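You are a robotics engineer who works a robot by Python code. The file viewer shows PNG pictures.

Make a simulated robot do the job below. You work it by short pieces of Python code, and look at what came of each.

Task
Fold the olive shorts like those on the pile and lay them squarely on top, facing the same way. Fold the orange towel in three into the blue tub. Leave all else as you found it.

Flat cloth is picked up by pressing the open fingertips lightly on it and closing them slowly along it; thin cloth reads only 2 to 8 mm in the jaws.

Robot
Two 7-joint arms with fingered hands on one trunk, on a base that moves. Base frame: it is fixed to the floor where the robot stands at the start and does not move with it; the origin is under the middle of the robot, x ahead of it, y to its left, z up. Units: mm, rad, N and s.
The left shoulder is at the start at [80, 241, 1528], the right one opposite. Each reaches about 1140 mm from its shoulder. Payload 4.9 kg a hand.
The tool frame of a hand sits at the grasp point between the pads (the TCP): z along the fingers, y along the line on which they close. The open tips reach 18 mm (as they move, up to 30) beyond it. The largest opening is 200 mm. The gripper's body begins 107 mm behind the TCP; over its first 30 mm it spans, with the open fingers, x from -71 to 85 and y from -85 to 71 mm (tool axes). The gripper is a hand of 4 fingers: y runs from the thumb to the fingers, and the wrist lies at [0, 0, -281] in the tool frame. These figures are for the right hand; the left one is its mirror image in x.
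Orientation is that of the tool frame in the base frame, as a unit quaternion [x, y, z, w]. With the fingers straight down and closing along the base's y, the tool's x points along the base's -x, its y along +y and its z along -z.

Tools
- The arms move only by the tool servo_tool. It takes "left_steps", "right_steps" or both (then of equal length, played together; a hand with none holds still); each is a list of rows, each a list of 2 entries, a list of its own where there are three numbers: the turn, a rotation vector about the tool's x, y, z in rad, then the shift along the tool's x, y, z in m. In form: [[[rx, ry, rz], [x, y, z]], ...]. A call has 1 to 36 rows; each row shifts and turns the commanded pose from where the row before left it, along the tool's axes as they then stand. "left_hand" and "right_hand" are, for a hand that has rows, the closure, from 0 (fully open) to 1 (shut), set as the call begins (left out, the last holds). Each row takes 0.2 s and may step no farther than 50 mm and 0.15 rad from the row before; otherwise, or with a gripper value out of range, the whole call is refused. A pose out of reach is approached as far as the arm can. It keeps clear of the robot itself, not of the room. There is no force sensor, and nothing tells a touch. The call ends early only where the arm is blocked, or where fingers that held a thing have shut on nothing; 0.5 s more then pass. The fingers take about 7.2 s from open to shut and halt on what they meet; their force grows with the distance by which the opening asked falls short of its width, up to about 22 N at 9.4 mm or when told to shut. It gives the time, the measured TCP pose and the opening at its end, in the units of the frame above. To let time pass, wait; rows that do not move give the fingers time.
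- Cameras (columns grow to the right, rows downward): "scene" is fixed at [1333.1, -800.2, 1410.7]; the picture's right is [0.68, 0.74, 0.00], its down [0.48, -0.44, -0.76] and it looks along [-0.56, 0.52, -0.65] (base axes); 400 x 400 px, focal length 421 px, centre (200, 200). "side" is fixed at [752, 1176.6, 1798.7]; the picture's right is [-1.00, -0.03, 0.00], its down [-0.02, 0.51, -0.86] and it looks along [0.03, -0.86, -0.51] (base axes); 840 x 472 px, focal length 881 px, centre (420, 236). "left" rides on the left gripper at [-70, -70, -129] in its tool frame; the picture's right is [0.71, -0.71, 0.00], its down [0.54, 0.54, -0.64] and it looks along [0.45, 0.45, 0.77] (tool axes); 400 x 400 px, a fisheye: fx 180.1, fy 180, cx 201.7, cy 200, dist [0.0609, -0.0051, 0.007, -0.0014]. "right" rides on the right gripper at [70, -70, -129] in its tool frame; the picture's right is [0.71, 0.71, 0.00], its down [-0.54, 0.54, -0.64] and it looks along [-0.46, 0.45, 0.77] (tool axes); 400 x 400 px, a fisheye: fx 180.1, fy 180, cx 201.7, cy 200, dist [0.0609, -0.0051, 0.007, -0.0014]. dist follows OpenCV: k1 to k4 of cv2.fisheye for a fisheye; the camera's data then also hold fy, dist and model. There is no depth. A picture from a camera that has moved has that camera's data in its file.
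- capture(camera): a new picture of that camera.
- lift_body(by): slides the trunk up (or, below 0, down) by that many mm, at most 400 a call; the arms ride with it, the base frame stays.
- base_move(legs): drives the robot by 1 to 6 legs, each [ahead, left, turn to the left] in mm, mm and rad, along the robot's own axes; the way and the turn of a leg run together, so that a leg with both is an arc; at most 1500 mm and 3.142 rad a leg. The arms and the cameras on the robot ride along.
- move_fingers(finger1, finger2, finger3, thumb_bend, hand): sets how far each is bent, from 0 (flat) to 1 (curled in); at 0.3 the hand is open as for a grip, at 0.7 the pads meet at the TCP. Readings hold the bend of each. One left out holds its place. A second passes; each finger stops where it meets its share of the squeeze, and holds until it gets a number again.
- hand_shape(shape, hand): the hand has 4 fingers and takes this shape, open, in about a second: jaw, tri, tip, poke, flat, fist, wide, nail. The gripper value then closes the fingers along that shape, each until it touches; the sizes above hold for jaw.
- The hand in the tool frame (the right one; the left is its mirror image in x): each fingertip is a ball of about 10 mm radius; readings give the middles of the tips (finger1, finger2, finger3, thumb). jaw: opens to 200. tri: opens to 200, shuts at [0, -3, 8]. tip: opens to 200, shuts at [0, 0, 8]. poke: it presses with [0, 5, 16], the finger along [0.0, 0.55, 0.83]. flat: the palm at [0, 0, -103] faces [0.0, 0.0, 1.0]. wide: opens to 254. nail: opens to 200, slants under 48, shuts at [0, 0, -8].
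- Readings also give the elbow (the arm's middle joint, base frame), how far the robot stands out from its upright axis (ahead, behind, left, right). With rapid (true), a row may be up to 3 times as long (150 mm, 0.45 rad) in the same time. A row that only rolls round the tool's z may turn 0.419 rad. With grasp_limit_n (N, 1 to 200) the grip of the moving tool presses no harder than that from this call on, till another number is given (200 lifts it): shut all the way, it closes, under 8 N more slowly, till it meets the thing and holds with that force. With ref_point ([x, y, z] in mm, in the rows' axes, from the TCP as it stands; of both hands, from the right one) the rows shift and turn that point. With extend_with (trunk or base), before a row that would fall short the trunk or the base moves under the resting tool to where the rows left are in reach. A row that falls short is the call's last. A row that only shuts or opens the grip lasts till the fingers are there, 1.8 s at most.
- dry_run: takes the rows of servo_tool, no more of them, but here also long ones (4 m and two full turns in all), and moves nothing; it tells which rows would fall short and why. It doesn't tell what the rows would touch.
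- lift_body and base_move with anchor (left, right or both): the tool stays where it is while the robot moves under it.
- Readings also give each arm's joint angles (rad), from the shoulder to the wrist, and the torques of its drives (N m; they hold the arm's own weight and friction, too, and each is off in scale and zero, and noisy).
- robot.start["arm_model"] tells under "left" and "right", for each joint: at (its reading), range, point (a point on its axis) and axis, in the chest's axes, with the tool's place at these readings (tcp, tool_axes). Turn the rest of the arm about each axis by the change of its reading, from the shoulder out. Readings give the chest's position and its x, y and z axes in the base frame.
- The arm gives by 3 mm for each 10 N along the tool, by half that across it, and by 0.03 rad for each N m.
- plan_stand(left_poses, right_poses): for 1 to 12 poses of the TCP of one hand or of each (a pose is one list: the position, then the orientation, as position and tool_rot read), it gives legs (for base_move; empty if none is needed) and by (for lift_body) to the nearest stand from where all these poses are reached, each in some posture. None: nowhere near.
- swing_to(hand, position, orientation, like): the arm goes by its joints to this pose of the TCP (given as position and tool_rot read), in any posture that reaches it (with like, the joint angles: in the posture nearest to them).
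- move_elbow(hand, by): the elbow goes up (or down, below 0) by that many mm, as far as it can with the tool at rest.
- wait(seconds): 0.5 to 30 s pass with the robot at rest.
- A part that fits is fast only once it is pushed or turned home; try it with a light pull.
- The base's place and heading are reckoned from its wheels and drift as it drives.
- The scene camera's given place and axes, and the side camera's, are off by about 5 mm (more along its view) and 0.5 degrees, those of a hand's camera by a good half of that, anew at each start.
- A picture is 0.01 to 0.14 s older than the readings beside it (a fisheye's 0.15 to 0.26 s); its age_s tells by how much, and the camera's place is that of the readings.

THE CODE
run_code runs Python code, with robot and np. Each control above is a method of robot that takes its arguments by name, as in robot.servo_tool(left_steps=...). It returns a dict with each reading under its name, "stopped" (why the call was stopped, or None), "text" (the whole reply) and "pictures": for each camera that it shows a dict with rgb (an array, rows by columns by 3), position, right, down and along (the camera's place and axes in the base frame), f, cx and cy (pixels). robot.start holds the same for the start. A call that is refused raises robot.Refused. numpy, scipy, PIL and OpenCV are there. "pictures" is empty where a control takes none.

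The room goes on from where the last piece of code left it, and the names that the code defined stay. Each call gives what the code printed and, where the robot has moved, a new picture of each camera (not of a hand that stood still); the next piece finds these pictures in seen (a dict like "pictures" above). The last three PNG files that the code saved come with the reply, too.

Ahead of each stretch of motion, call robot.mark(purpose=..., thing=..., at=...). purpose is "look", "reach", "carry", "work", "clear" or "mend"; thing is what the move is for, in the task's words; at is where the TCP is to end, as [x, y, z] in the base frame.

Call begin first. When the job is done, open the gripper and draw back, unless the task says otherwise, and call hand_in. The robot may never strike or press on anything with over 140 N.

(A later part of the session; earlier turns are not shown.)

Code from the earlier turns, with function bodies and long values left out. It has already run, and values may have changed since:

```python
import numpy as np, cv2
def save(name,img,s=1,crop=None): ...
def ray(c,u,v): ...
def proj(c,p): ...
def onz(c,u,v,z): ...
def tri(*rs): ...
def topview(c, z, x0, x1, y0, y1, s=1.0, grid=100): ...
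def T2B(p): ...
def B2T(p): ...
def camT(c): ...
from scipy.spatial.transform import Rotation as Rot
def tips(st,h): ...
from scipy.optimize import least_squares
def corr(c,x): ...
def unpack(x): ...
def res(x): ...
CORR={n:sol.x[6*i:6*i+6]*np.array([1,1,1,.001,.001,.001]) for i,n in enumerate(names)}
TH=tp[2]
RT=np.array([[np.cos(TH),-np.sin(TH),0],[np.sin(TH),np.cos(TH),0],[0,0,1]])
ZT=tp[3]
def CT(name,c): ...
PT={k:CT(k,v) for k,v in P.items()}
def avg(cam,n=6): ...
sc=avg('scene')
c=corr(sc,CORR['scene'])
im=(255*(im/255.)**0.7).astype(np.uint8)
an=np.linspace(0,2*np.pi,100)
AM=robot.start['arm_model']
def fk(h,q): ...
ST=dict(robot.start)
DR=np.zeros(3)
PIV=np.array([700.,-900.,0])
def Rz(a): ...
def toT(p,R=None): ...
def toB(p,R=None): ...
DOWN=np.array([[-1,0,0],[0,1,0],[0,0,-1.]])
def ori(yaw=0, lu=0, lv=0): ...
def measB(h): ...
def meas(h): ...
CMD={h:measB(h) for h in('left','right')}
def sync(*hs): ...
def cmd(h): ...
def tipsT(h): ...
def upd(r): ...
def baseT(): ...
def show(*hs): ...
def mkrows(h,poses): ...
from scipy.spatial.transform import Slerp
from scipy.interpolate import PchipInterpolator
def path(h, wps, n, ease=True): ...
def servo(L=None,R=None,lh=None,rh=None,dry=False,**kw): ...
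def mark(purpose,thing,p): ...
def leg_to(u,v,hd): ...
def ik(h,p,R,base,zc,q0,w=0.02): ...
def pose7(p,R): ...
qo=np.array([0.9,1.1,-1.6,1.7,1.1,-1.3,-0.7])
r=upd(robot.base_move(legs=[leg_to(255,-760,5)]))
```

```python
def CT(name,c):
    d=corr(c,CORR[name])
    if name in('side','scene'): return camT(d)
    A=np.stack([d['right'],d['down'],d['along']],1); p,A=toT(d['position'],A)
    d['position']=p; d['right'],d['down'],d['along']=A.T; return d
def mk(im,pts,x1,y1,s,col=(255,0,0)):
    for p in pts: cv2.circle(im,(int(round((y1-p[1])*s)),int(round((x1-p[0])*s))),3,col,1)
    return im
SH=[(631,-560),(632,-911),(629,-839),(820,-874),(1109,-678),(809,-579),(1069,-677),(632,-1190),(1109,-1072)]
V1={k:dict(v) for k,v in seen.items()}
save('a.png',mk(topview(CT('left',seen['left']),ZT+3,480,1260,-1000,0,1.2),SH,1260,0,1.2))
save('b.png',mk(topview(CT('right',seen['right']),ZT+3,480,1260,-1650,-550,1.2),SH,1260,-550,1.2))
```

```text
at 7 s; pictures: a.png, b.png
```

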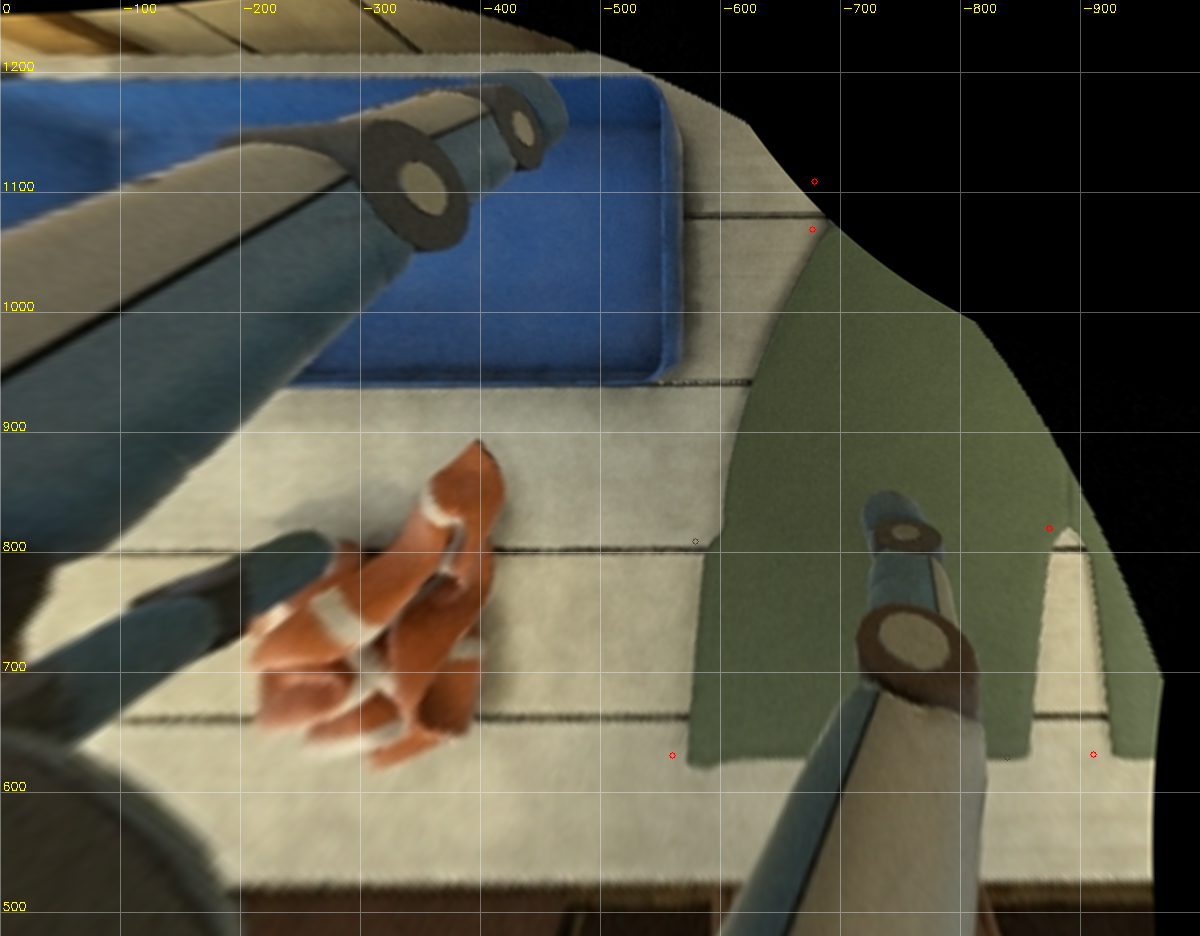

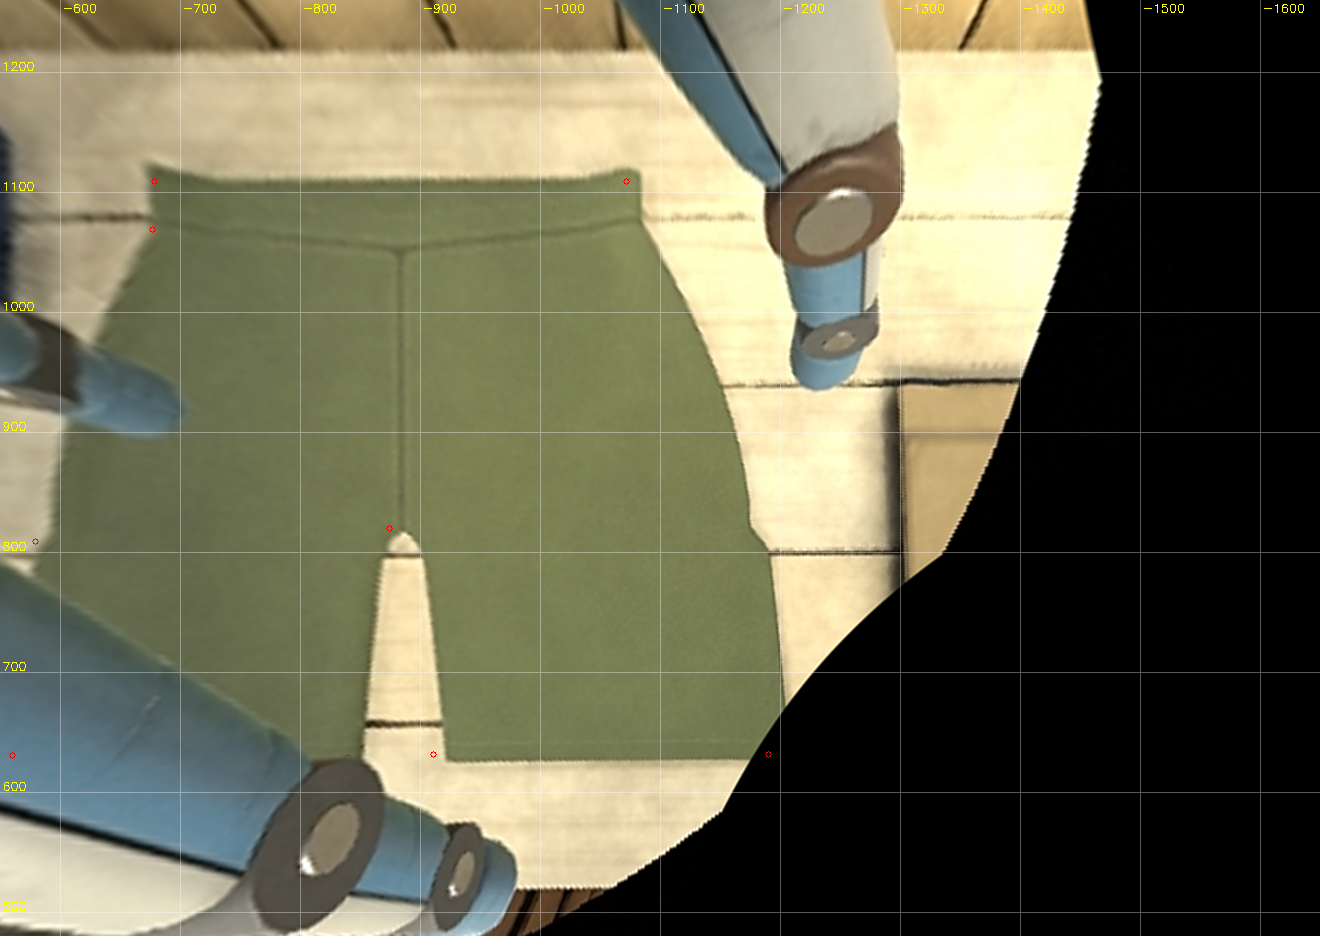

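```python
DR[:]=[1,14,0]
RLg=ori(180,0,4); RRg=ori(-18,0,4)
pL=np.array([675,-576,0.]); pR=np.array([1040,-674,0.])
b=baseT(); b[2]=np.degrees(b[2])
q,e,el=ik('left',(685,-570,1010),ori(180),b,1528,np.array([1.0,1.0,-2.1,2.0,0.8,-1.45,-0.35])); print(q,e,el)
mark('reach','olive shorts',(675,-576,860))
p7=pose7((685,-570,1010),ori(180))
r=upd(robot.swing_to(hand='left',position=p7[:3],orientation=p7[3:],like=[float(v) for v in q])); sync('left'); show()
L=path('left',[(pL+[0,0,985],RLg)],26); R=path('right',[(pR+[0,0,985],RRg)],26)
servo(L,R,dry=True)
```

```text
[ 0.96  1.06 -1.97  2.25  0.94 -1.62 -0.26] 6.0171558808391e-06 [ 547.39 -178.63 1295.06]
left T [ 685.59 -569.96 1010.  ] err [0. 0. 0.] rot err 0.000 open 199.6 q [0.967, 1.058, -1.963, 2.26, 0.935, -1.625, -0.26] elbow [ 542.24 -177.58 1294.  ]
   tips(tool) [-0.5, 110.3, 8.0] [0.4, -110.5, 8.5] tipsT [ 685.06 -680.26 1001.97] [ 685.98 -459.46 1001.53] tq [1.07, 21.76, 10.87, 7.45, -0.2, -0.15, 0.24]
right T [  849.89 -1049.12  1019.8 ] err [-0.22  0.6   0.4 ] rot err 0.002 open 199.6 q [1.169, 1.386, -1.957, 1.948, 1.244, -1.29, -0.717] elbow [  578.42 -1338.94  1430.  ]
   tips(tool) [-0.6, 108.9, 8.4] [-0.7, -109.9, 8.1] tipsT [ 842.54 -940.46 1011.44] [  858.58 -1158.67  1011.66] tq [1.54, 25.91, 8.03, 7.93, -0.11, 0.21, 0.03]
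t 17.8 base [ 251.74 -734.1 ] 3.69 deg chest z 1527.5
every row is in reach
left fingertips at the last pose, as now bent (base frame): [[685.0, -395.0, 998.0], [858.0, -455.0, 985.0], [962.0, -304.0, 998.0], [790.0, -247.0, 970.0]]
right fingertips at the last pose, as now bent (base frame): [[1053.0, -328.0, 995.0], [1200.0, -220.0, 970.0], [1345.0, -327.0, 1002.0], [1200.0, -439.0, 985.0]]
at 18 s; pictures: scene, left, side
```

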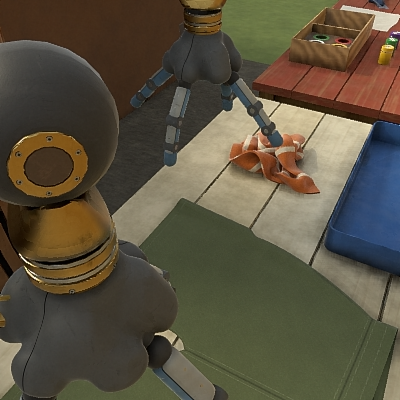

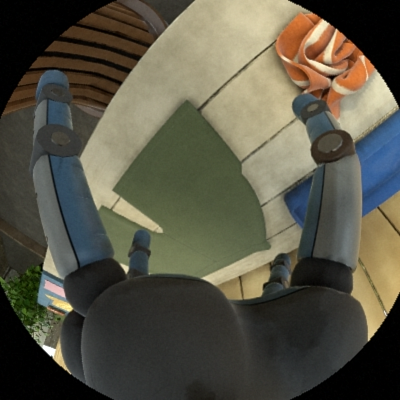

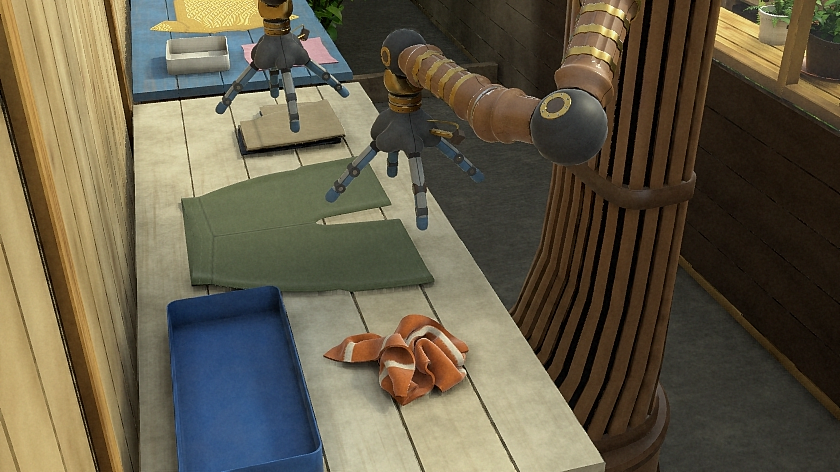

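```python
mark('reach','olive shorts',(1040,-674,865))
r=servo(L,R,0.73,0.73); show()
r=upd(robot.lift_body(by=-120)); sync(); show()
```

```text
left T [ 674.2  -575.48  985.4 ] err [-0.8   0.52  0.4 ] rot err 0.001 open 53.8 q [1.026, 1.028, -2.03, 2.255, 0.89, -1.539, -0.291] elbow [ 518.82 -171.99 1281.  ]
   tips(tool) [0.1, 37.7, 7.8] [-0.1, -36.4, 8.8] tipsT [ 674.29 -613.62  980.21] [ 674.09 -539.77  974.12] tq [0.4, 20.19, 10.93, 8.03, -0.16, -0.12, 0.25]
right T [1037.92 -671.76  985.3 ] err [-2.08  2.24  0.3 ] rot err 0.001 open 53.8 q [0.141, 1.244, -1.662, 0.991, 1.297, -1.374, -0.286] elbow [ 771.3  -957.08 1381.  ]
   tips(tool) [0.0, 36.4, 8.1] [0.1, -37.6, 8.0] tipsT [1049.15 -637.78  974.82] [1026.23 -707.97  979.8 ] tq [1.65, 35.88, 6.56, 6.85, -0.24, 0.13, -0.18]
t 23.9 base [ 251.74 -734.1 ] 3.69 deg chest z 1527.8
left T [ 674.1  -575.76  866.3 ] err [0. 0. 0.] rot err 0.000 open 53.8 q [1.025, 1.03, -2.03, 2.253, 0.892, -1.538, -0.291] elbow [ 520.08 -171.35 1162.  ]
   tips(tool) [0.1, 37.7, 7.8] [-0.1, -36.4, 8.8] tipsT [ 674.2  -613.9   861.03] [ 674.   -540.03  855.09] tq [0.7, 20.2, 10.52, 7.61, -0.14, 0.09, 0.17]
right T [1038.08 -672.55  866.1 ] err [0. 0. 0.] rot err 0.000 open 53.8 q [0.14, 1.253, -1.677, 0.988, 1.312, -1.365, -0.286] elbow [ 772.56 -956.44 1264.  ]
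   tips(tool) [0.0, 36.4, 8.1] [0.1, -37.6, 8.0] tipsT [1049.38 -638.6   855.62] [1026.32 -708.74  860.6 ] tq [0.33, 35.37, 6.19, 6.37, -0.14, 0.21, -0.06]
t 26.0 base [ 251.74 -734.1 ] 3.69 deg chest z 1408.3
at 26 s; pictures: scene, right, left, side
```

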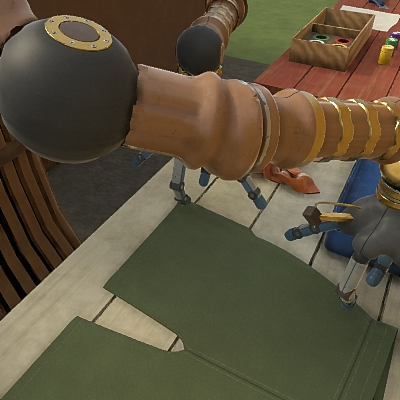

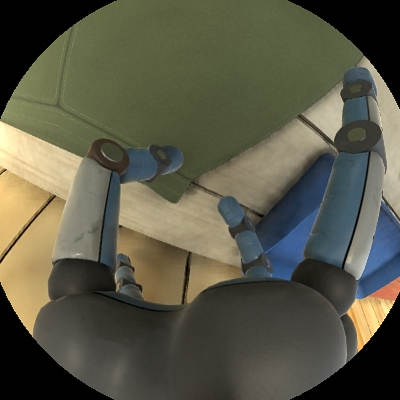

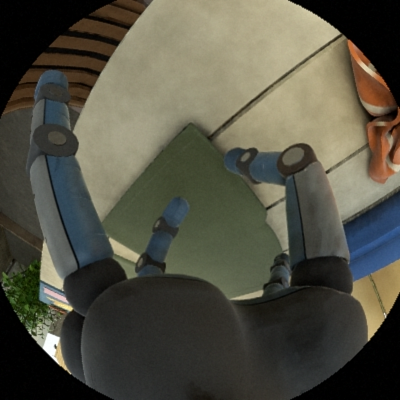

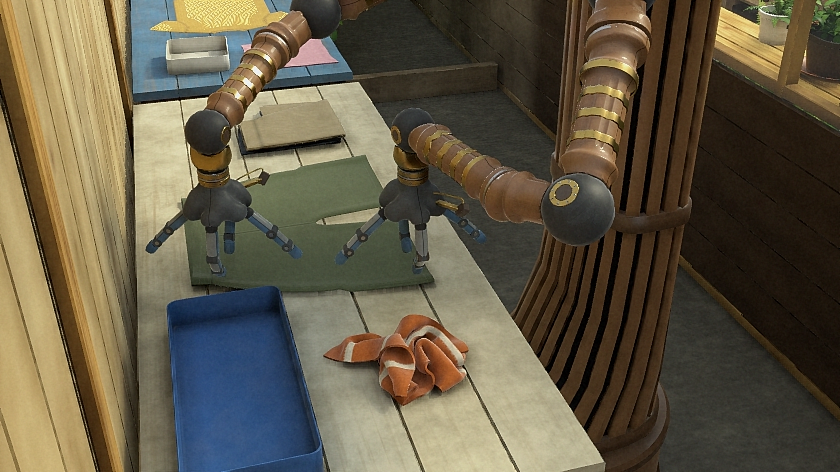

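```python
def handtop(h,z,c=None,half=150,s=2.5,ctr=None):
    p=meas(h)[0] if ctr is None else ctr
    x0,x1,y0,y1=[int(round(v/10)*10) for v in (p[0]-half,p[0]+half,p[1]-half,p[1]+half)]
    c=c or robot.capture(camera=h)['pictures'][h]
    return mk(topview(CT(h,c),z,x0,x1,y0,y1,s,50),list(tipsT('left'))+list(tipsT('right')),x1,y1,s)
save('a.png',np.hstack([handtop('left',ZT+5),handtop('right',ZT+5)]))
save('b.png',np.hstack([seen['left']['rgb'],seen['right']['rgb']]),2.2)
```

```text
at 26 s; pictures: a.png, b.png
```

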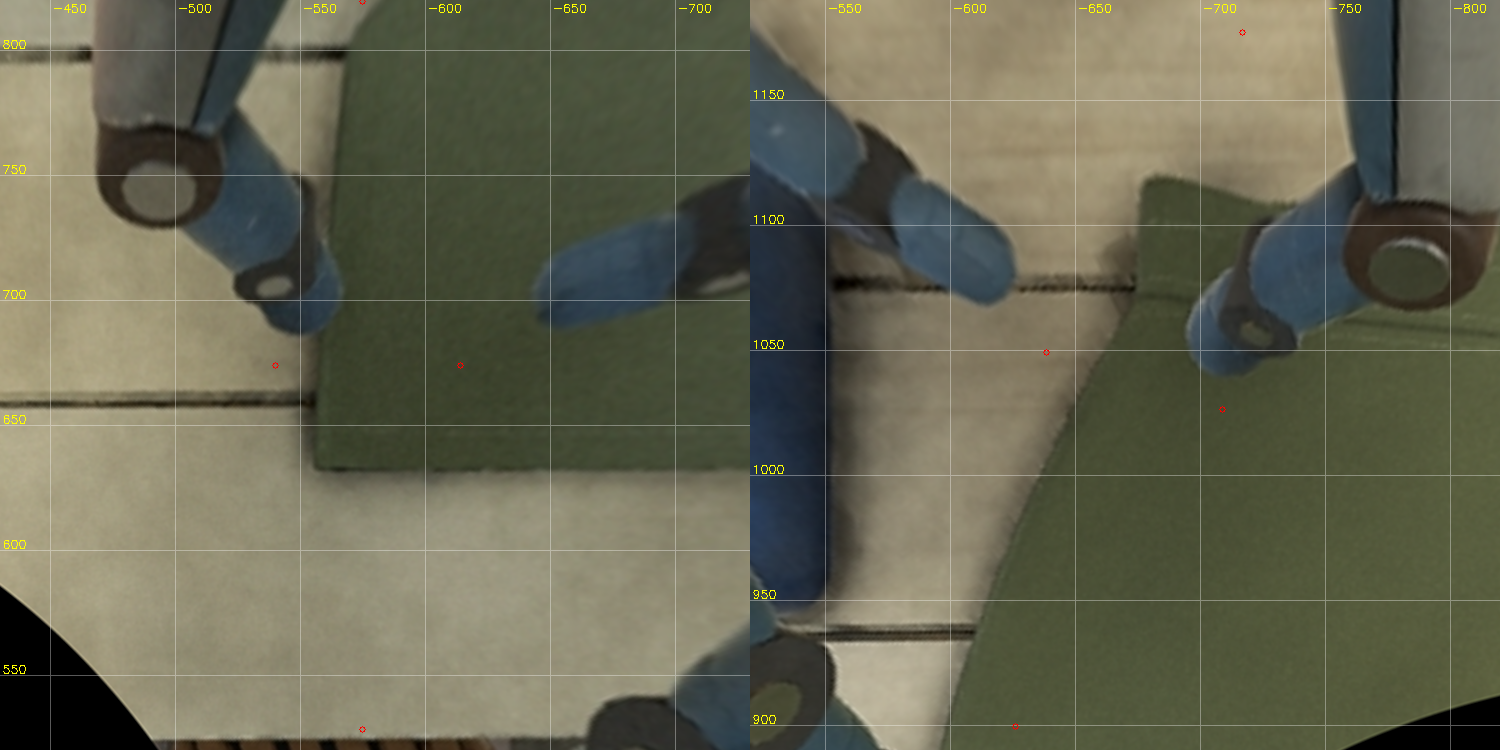

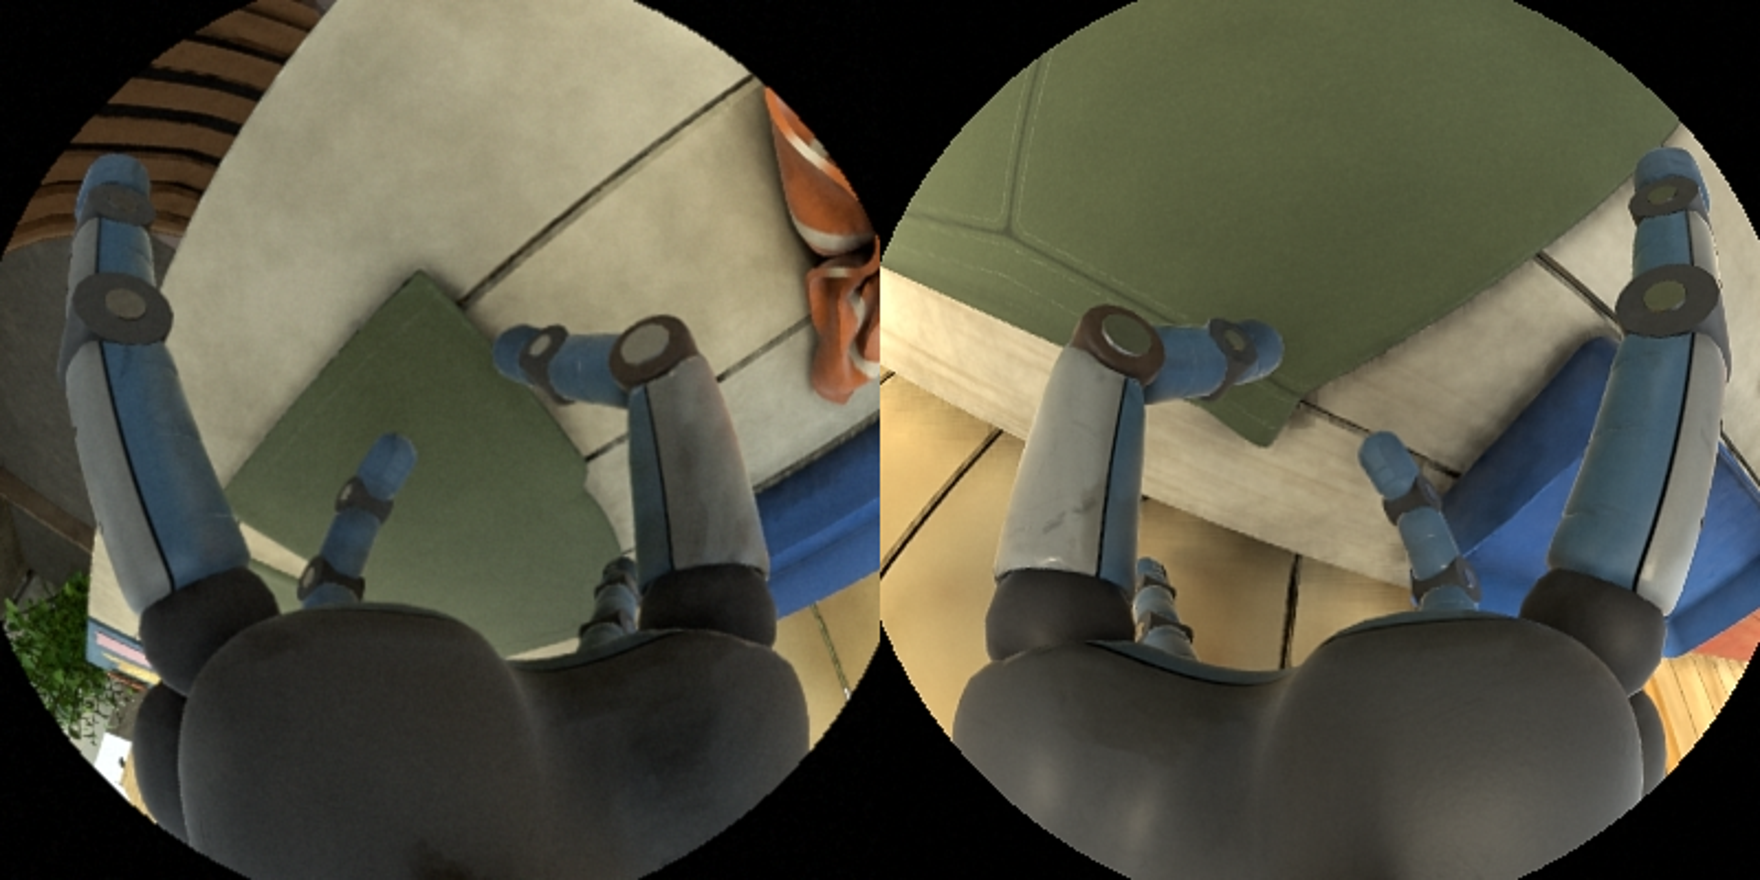

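```python
pL=np.array([674,-572,817.]); pR=np.array([1039,-671,817.])
mark('reach','olive shorts',pR)
r=servo(path('left',[(pL,RLg)],6),path('right',[(pR,RRg)],6)); show()
print(ST['left_bend'],ST['right_bend'])
save('b.png',np.hstack([r['pictures'][h]['rgb'][100:300,100:320] for h in('left','right')]),4) if 'left' in r['pictures'] else print(r['pictures'].keys())
```

```text
left T [ 674.49 -571.05  820.4 ] err [0.49 0.95 3.4 ] rot err 0.008 open 54.7 q [1.038, 1.002, -2.103, 2.175, 0.827, -1.464, -0.326] elbow [ 510.29 -175.5  1150.  ]
   tips(tool) [0.1, 37.7, 7.8] [0.2, -35.4, 6.7] tipsT [ 674.62 -609.17  815.01] [ 674.73 -536.15  811.47] tq [-0.5, 17.16, 7.71, 5.28, 0.01, 1.06, 0.19]
right T [1039.74 -669.73  819.5 ] err [0.74 1.27 2.5 ] rot err 0.006 open 54.8 q [0.087, 1.19, -1.665, 0.862, 1.286, -1.302, -0.346] elbow [ 761.08 -933.72 1239.  ]
   tips(tool) [-0.3, 34.7, 7.0] [0.1, -37.6, 8.0] tipsT [1050.75 -637.33  810.44] [1028.07 -705.91  813.77] tq [3.05, 31.12, 3.45, 6.22, -0.35, -0.19, -0.22]
t 27.7 base [ 251.74 -734.1 ] 3.69 deg chest z 1408.7
[0.0, 0.59, 0.0, 0.59] [0.0, 0.6, 0.0, 0.59]
dict_keys([])
at 28 s; pictures: scene, right, left, side
```

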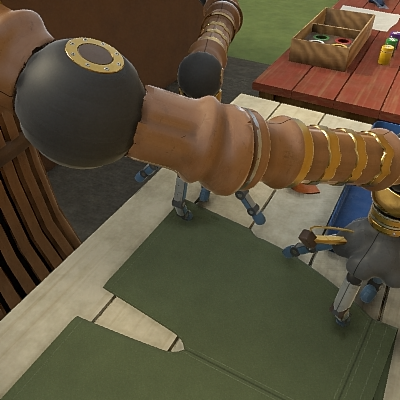

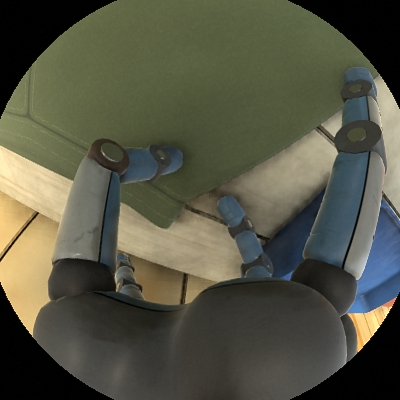

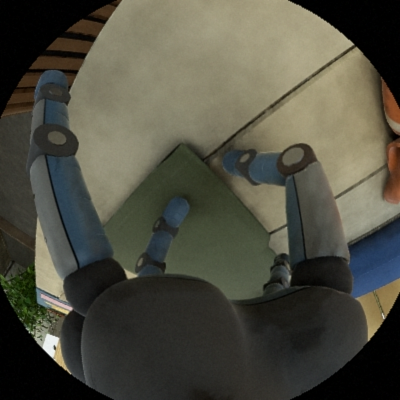

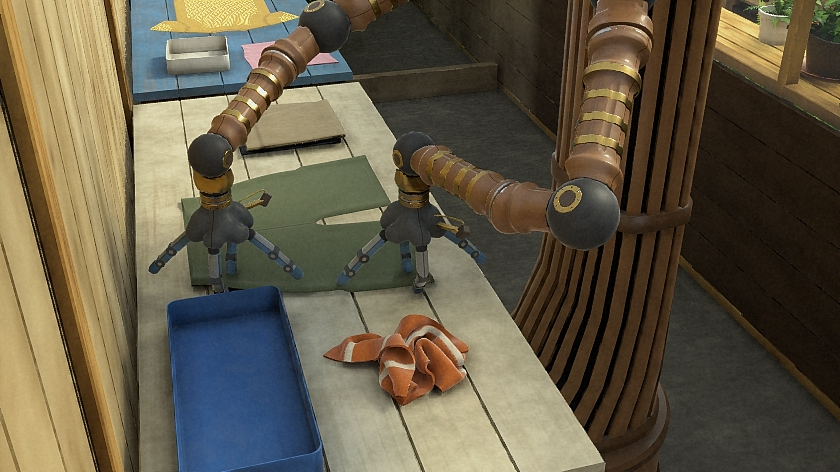

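```python
ZC=811.3
mark('reach','olive shorts',(1032,-691,818))
def closepath(h,R1,shift,z1,n=9,extra=3):
    p0,R0=cmd(h); out=[]
    sl=Slerp([0,1],Rot.from_matrix(np.array([R0,R1])))
    for i in range(1,n+extra+1):
        t=min(i/n,1); p=p0+np.asarray(shift,float)*t; p[2]=p0[2]+(z1-p0[2])*min(i/2,1)
        out.append((p,sl(min(i/2,1)).as_matrix()))
    return out
dR=Rz(np.radians(-18))@np.array([0,-21,0])
r=servo(closepath('left',ori(180,0,1.5),(0,-21,0),818.5),closepath('right',ori(-18,0,1.5),dR,818),1,1); show()
def hands(s=4,crop=(100,100,320,300),name='b.png',hs=('left','right')):
    cs=[robot.capture(camera=h)['pictures'][h] for h in hs]
    save(name,np.hstack([(255*(c['rgb'][crop[1]:crop[3],crop[0]:crop[2]]/255.)**0.8).astype(np.uint8) for c in cs]),s); return cs
hands()
save('c.png',robot.capture(camera='side')['pictures']['side']['rgb'],4,(140,170,480,330))
```

```text
left T [ 674.21 -594.01  820.9 ] err [ 0.21 -1.01  2.4 ] rot err 0.009 open 0.0 q [0.965, 0.972, -2.08, 2.162, 0.806, -1.517, -0.271] elbow [ 529.36 -197.56 1140.  ]
   tips(tool) [-0.2, 9.9, 8.7] [0.1, -9.1, 9.6] tipsT [ 674.07 -604.19  812.53] [ 674.34 -585.23  811.  ] tq [1.39, 18.68, 7.12, 5.17, 0.03, -0.37, 0.13]
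right T [1033.22 -689.9   821.6 ] err [0.71 1.07 3.6 ] rot err 0.005 open 0.0 q [0.178, 1.192, -1.691, 0.977, 1.288, -1.286, -0.321] elbow [ 762.19 -971.98 1239.  ]
   tips(tool) [1.5, 6.3, 12.0] [0.6, -15.3, 9.9] tipsT [1033.77 -683.81  809.41] [1027.95 -704.57  812.13] tq [3.43, 29.24, 4.4, 5.47, -0.31, -0.23, -0.09]
t 30.6 base [ 251.74 -734.1 ] 3.69 deg chest z 1408.6
at 31 s; pictures: scene, right, left, side, b.png, c.png
```

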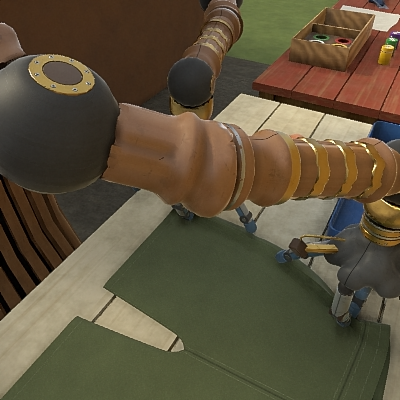

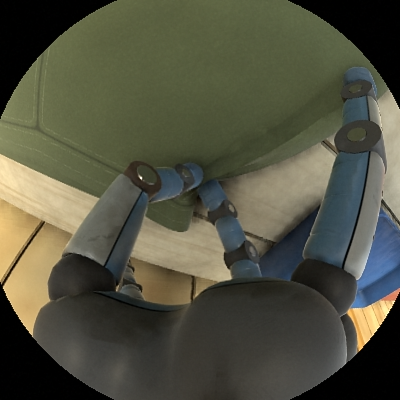

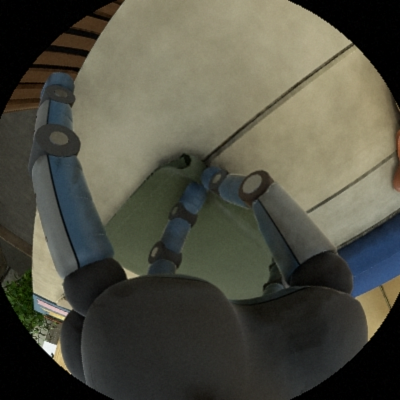

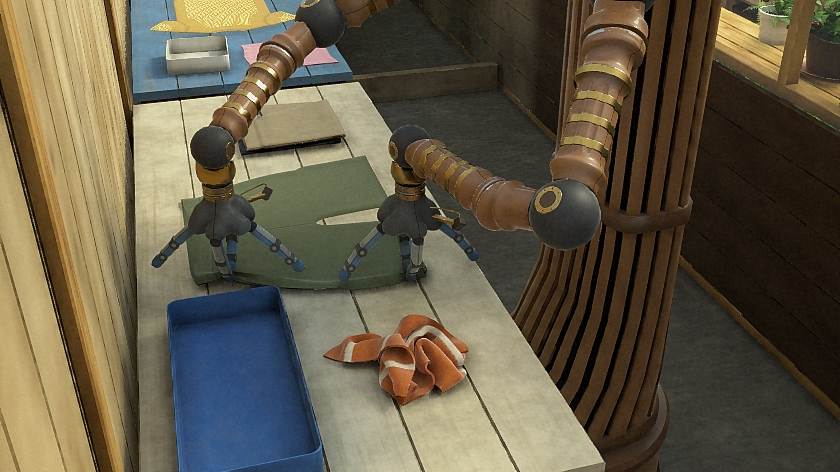

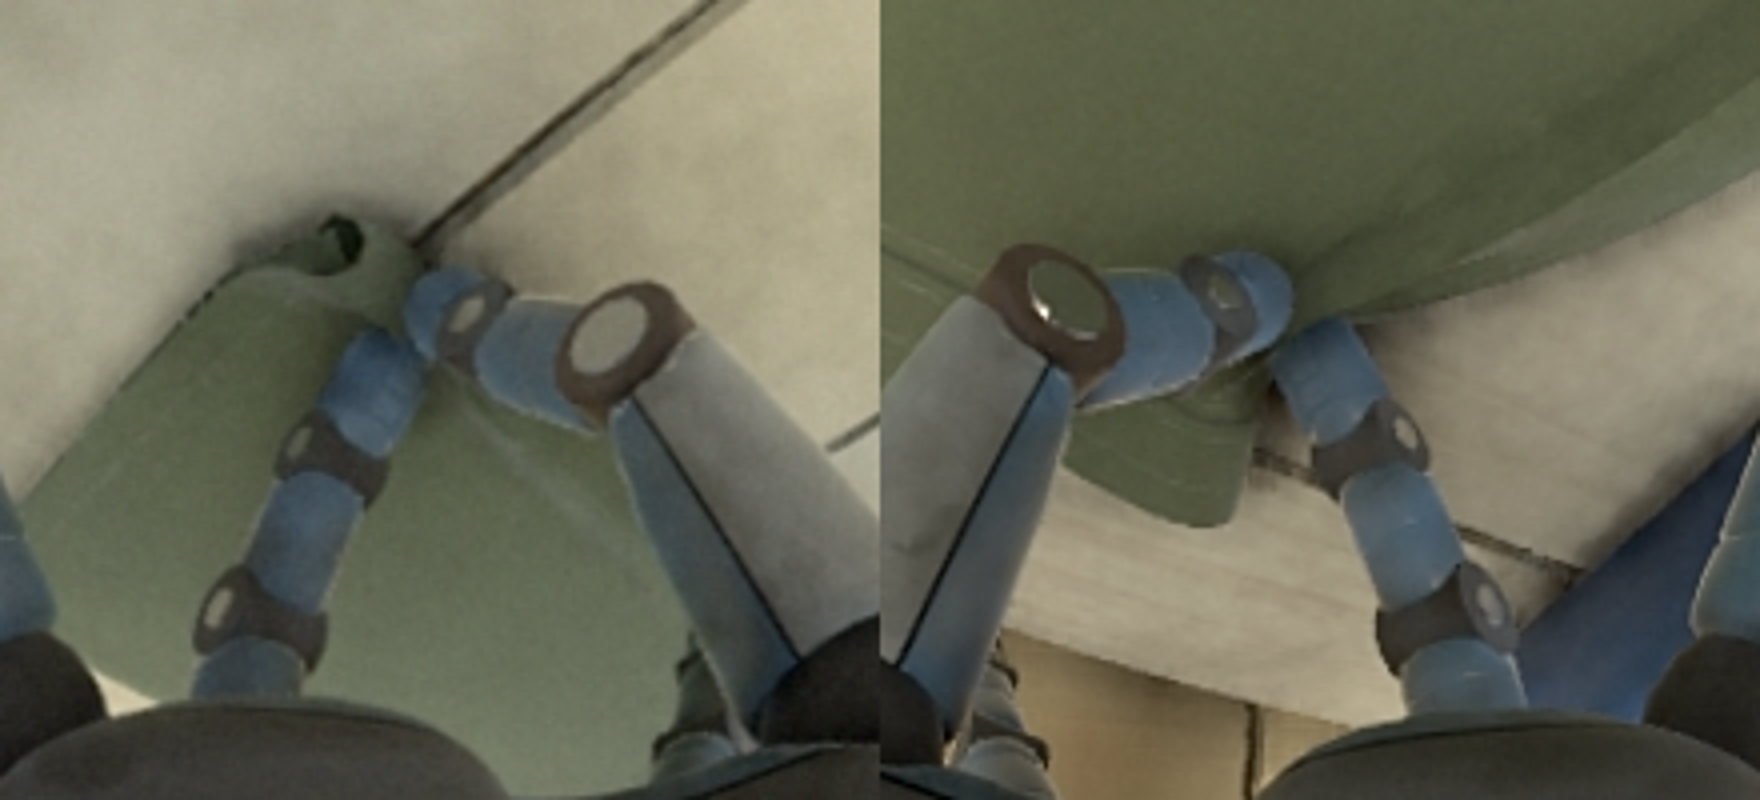

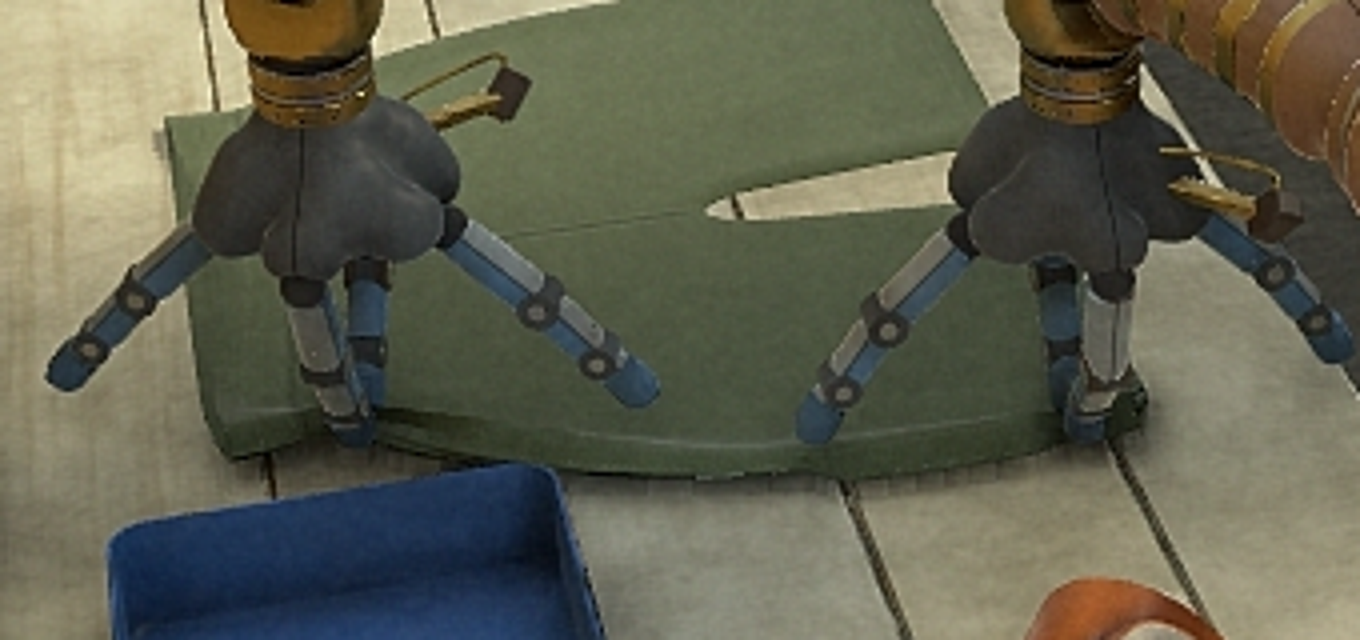

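```python
mark('work','olive shorts',(1033,-716,885))
L=path('left',[((674,-603,860),ori(180,0,0)),((675,-632,922),ori(180,0,0))],7)
R=path('right',[((1033,-697,845),ori(-17,0,0)),((1033,-716,885),ori(-14,0,0))],7)
r=servo(L,R); show()
hands()
save('c.png',robot.capture(camera='side')['pictures']['side']['rgb'],4,(140,140,480,330))
```

```text
left T [ 674.88 -632.65  921.2 ] err [-0.12 -0.65 -0.8 ] rot err 0.008 open 0.0 q [0.806, 0.991, -1.861, 2.286, 0.944, -1.745, -0.127] elbow [ 581.04 -229.28 1154.  ]
   tips(tool) [-0.2, 9.9, 8.7] [0.1, -9.1, 9.6] tipsT [ 674.76 -642.59  912.55] [ 674.99 -623.6   911.56] tq [1.37, 20.12, 10.68, 7.02, 0.0, -0.13, 0.15]
right T [1033.08 -716.91  884.7 ] err [ 0.08 -0.91 -0.3 ] rot err 0.006 open 0.0 q [0.304, 1.26, -1.679, 1.169, 1.314, -1.354, -0.351] elbow [  769.38 -1026.97  1268.  ]
   tips(tool) [0.7, 7.6, 10.0] [0.1, -12.4, 7.5] tipsT [1034.24 -709.41  874.67] [1030.04 -728.96  877.25] tq [0.69, 35.25, 8.19, 6.54, -0.23, 0.31, -0.17]
t 32.6 base [ 251.74 -734.1 ] 3.69 deg chest z 1408.2
at 33 s; pictures: scene, right, left, side, b.png, c.png
```

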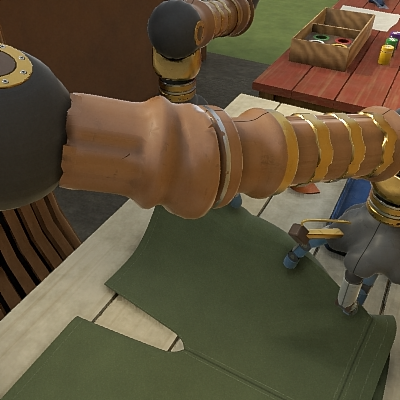

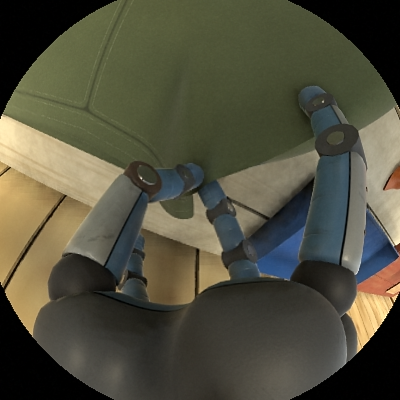

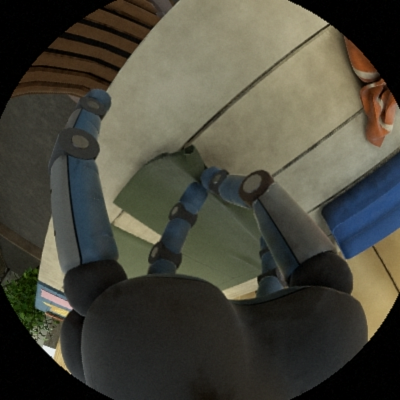

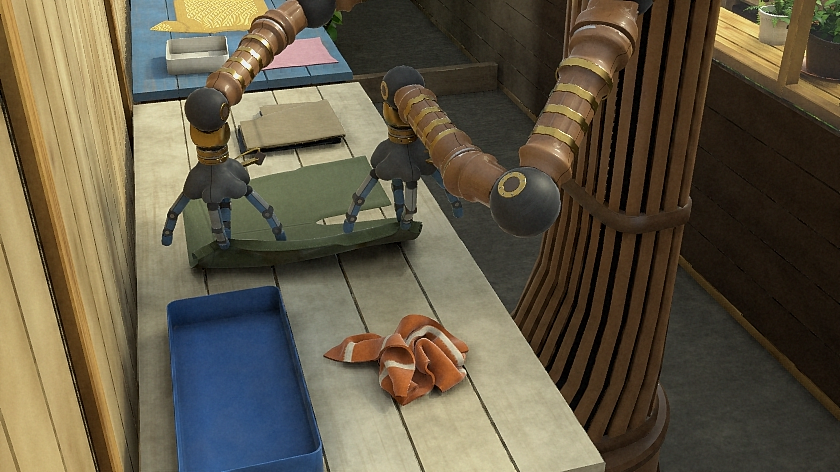

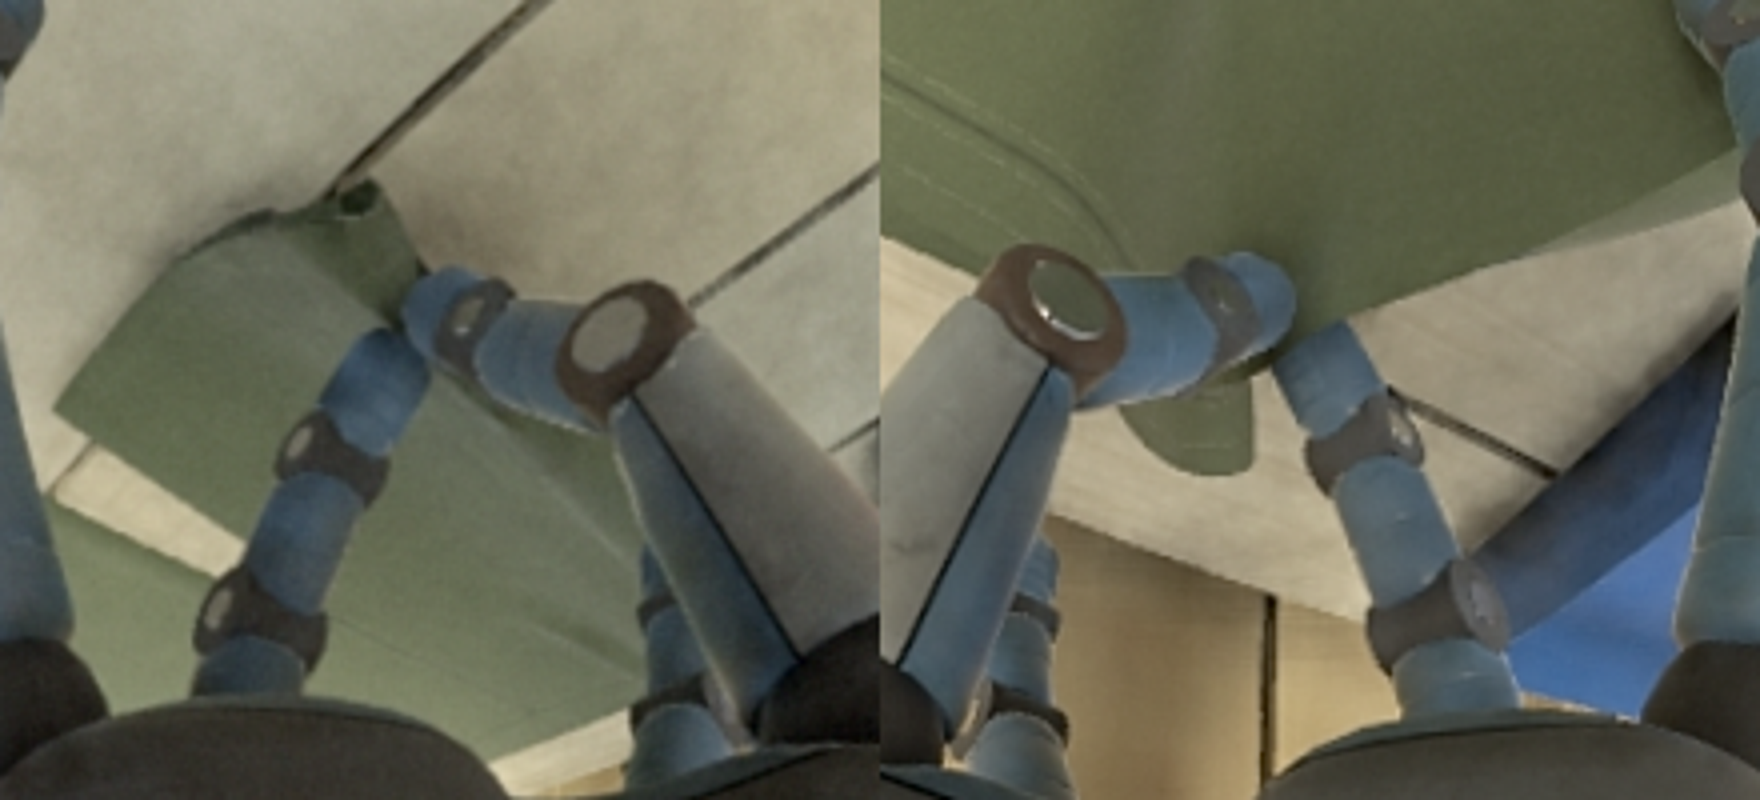

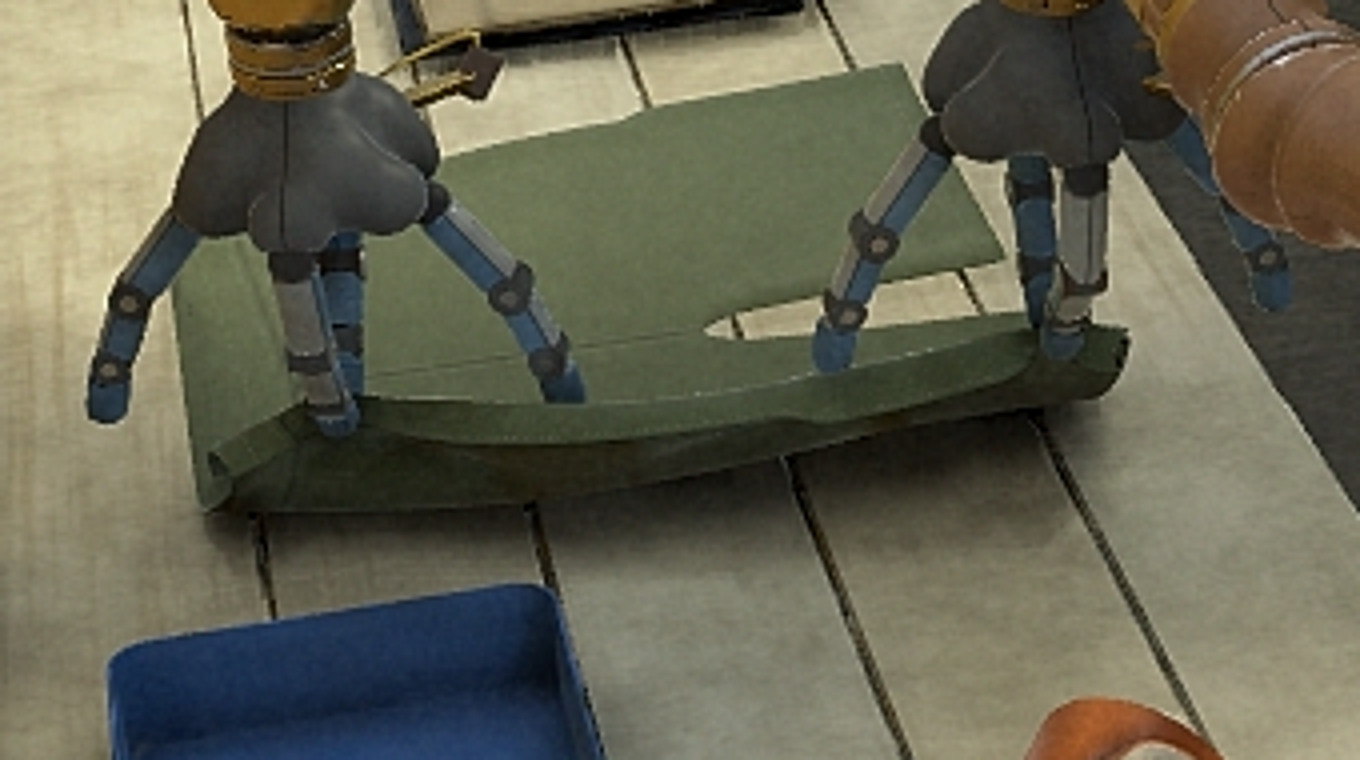

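```python
print(ST['left_bend'],ST['left_fingertips']); print(ST['right_bend'],ST['right_fingertips']); print(r['text'])
b=baseT(); b[2]=np.degrees(b[2])
qL=np.array(ST['left_joint angles']); qR=np.array(ST['right_joint angles'])
for h,p,Rr,q in(('left',(677,-720,1010),ori(180),qL),('right',(1033,-775,945),ori(-8),qR),('left',(677,-720,1010),ori(180,0,20),qL)):
    print(h,p,*ik(h,p,Rr,b,1408,q))
for bv in(-1000,-1100,-1200):
  for lean in(-30,-45,-60):
    for h,p,Rr,q in(('left',(675,-1165,835),ori(180,0,lean),qL),('right',(1033,-1075,835),ori(15,0,lean),qR)):
        print(bv,lean,h,*ik(h,p,Rr,(252,bv,3.7),1408,q))
```

```text
[0.26, 0.7, 0.26, 0.7] [[-116.4, -0.2, 5.7], [-0.2, 9.9, 8.7], [115.9, 0.5, 5.9], [0.1, -9.1, 9.6]]
[0.26, 0.7, 0.26, 0.69] [[115.3, -0.4, 5.9], [0.7, 7.6, 10.0], [-115.5, 0.7, 5.0], [0.1, -12.4, 7.5]]
time_s: 32.6
left_position: [842.1, -403.9, 921.2]
left_tool_rot: [0.987, 0.16, 0.003, 0.002]
left_grip_width: 0.0
left_shape: tip
left_bend: [0.26, 0.7, 0.26, 0.7]
left_fingertips: [[-116.4, -0.2, 5.7], [-0.2, 9.9, 8.7], [115.9, 0.5, 5.9], [0.1, -9.1, 9.6]]
left_joint angles: [0.806, 0.991, -1.861, 2.286, 0.944, -1.745, -0.127]
left_joint torques: [1.37, 20.12, 10.68, 7.02, 0.0, -0.13, 0.15]
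left_elbow: [627.0, -50.0, 1154.0]
right_position: [1208.7, -372.1, 884.7]
right_tool_rot: [-0.038, 0.999, -0.002, 0.002]
right_grip_width: 0.0
right_shape: tip
right_bend: [0.26, 0.7, 0.26, 0.69]
right_fingertips: [[115.3, -0.4, 5.9], [0.7, 7.6, 10.0], [-115.5, 0.7, 5.0], [0.1, -12.4, 7.5]]
right_joint angles: [0.304, 1.26, -1.679, 1.169, 1.314, -1.354, -0.351]
right_joint torques: [0.69, 35.25, 8.19, 6.54, -0.23, 0.31, -0.17]
right_elbow: [1055.0, -749.0, 1268.0]
left joints allow a turn about the tool's z of: [3.491, -3.316]
right joints allow a turn about the tool's z of: [3.491, -2.618]
trunk travel left (down, up): [-426.0, 414.0]
robot x, y, heading: [471.8, -632.4, 0.382]
stands out: [910.0, 300.0, 560.0, 410.0]
chest position: [476.6, -627.3, 1408.2]
chest axes: [[0.9268, 0.3755, -0.005], [-0.3755, 0.9268, -0.0005], [0.0044, 0.0023, 1.0]]
left (677, -720, 1010) [ 0.48  1.05 -1.6   2.25  1.14 -1.87  0.07] 1.174669173881137e-05 [ 668.16 -319.04 1184.49]
right (1033, -775, 945) [ 0.43  1.32 -1.67  1.3   1.36 -1.42 -0.48] 3.664493726663337e-06 [  765.37 -1083.77  1297.85]
left (677, -720, 1010) [ 0.79  0.92 -1.65  2.35  1.09 -1.62 -0.15] 4.402356473776911e-06 [ 580.03 -245.12 1135.27]
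-1000 -30 left [-0.36  1.03 -1.63  1.28  1.1  -1.9   0.08] 4.191049624194801e-05 [ 669.92 -902.47 1177.07]
-1000 -30 right [ 0.67  1.01 -1.54  1.18  1.51 -1.12 -1.38] 2.8058818018123204e-05 [  681.65 -1414.92  1172.37]
-1000 -45 left [-0.59  1.11 -1.75  0.95  1.29 -1.96  0.01] 7.123030480486422e-05 [ 639.01 -987.31 1204.74]
-1000 -45 right [ 0.7   0.87 -1.35  1.06  1.65 -1.16 -1.66] 3.872117141164201e-05 [  651.49 -1405.87  1128.78]
-1000 -60 left [-1.06  1.11 -2.38  0.19  1.92 -1.96 -0.37] 0.07729266317617259 [  502.57 -1092.11  1183.65]
-1000 -60 right [ 0.64  0.78 -1.14  0.86  1.81 -1.26 -1.94] 5.757604045026735e-05 [  643.08 -1377.03  1104.38]
-1100 -30 left [-0.08  0.98 -1.74  1.57  1.04 -1.96  0.12] 2.728488381959654e-05 [ 684.71 -897.98 1156.12]
-1100 -30 right [ 0.5   1.01 -1.52  1.13  1.49 -1.06 -1.26] 2.7618094480070603e-05 [  709.84 -1456.51  1175.91]
-1100 -45 left [-0.31  1.13 -1.89  1.32  1.3  -1.96  0.15] 4.071943612279463e-05 [ 692.97 -986.21 1205.17]
-1100 -45 right [ 0.55  0.87 -1.35  1.06  1.62 -1.06 -1.54] 3.972345628819228e-05 [  674.74 -1459.26  1129.91]
-1100 -60 left [-0.57  1.21 -2.14  1.02  1.6  -1.96  0.06] 7.255169189691615e-05 [  657.91 -1080.67  1229.57]
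-1100 -60 right [ 0.51  0.76 -1.14  0.89  1.8  -1.14 -1.85] 5.826373118484375e-05 [  655.09 -1436.08  1099.53]
-1200 -30 left [ 0.18  1.   -1.88  1.79  1.   -1.96  0.11] 1.94667225517908e-05 [ 684.84 -898.22 1157.36]
-1200 -30 right [ 0.3   1.03 -1.49  1.02  1.49 -1.   -1.18] 3.1744442711615454e-05 [  732.3  -1480.97  1183.87]
-1200 -45 left [-0.06  1.14 -2.01  1.59  1.25 -1.96  0.2 ] 2.9434832321310065e-05 [ 715.11 -988.2  1205.77]
-1200 -45 right [ 0.36  0.89 -1.33  0.98  1.62 -0.97 -1.47] 4.5525314192601686e-05 [  699.23 -1496.59  1138.26]
-1200 -60 left [-0.31  1.21 -2.18  1.34  1.5  -1.96  0.19] 4.395158624334934e-05 [  707.01 -1083.45  1231.7 ]
-1200 -60 right [ 0.32  0.78 -1.11  0.84  1.81 -1.03 -1.81] 6.846805140098909e-05 [  674.1  -1480.71  1105.37]
at 33 s; pictures: none, as the robot has not moved
```

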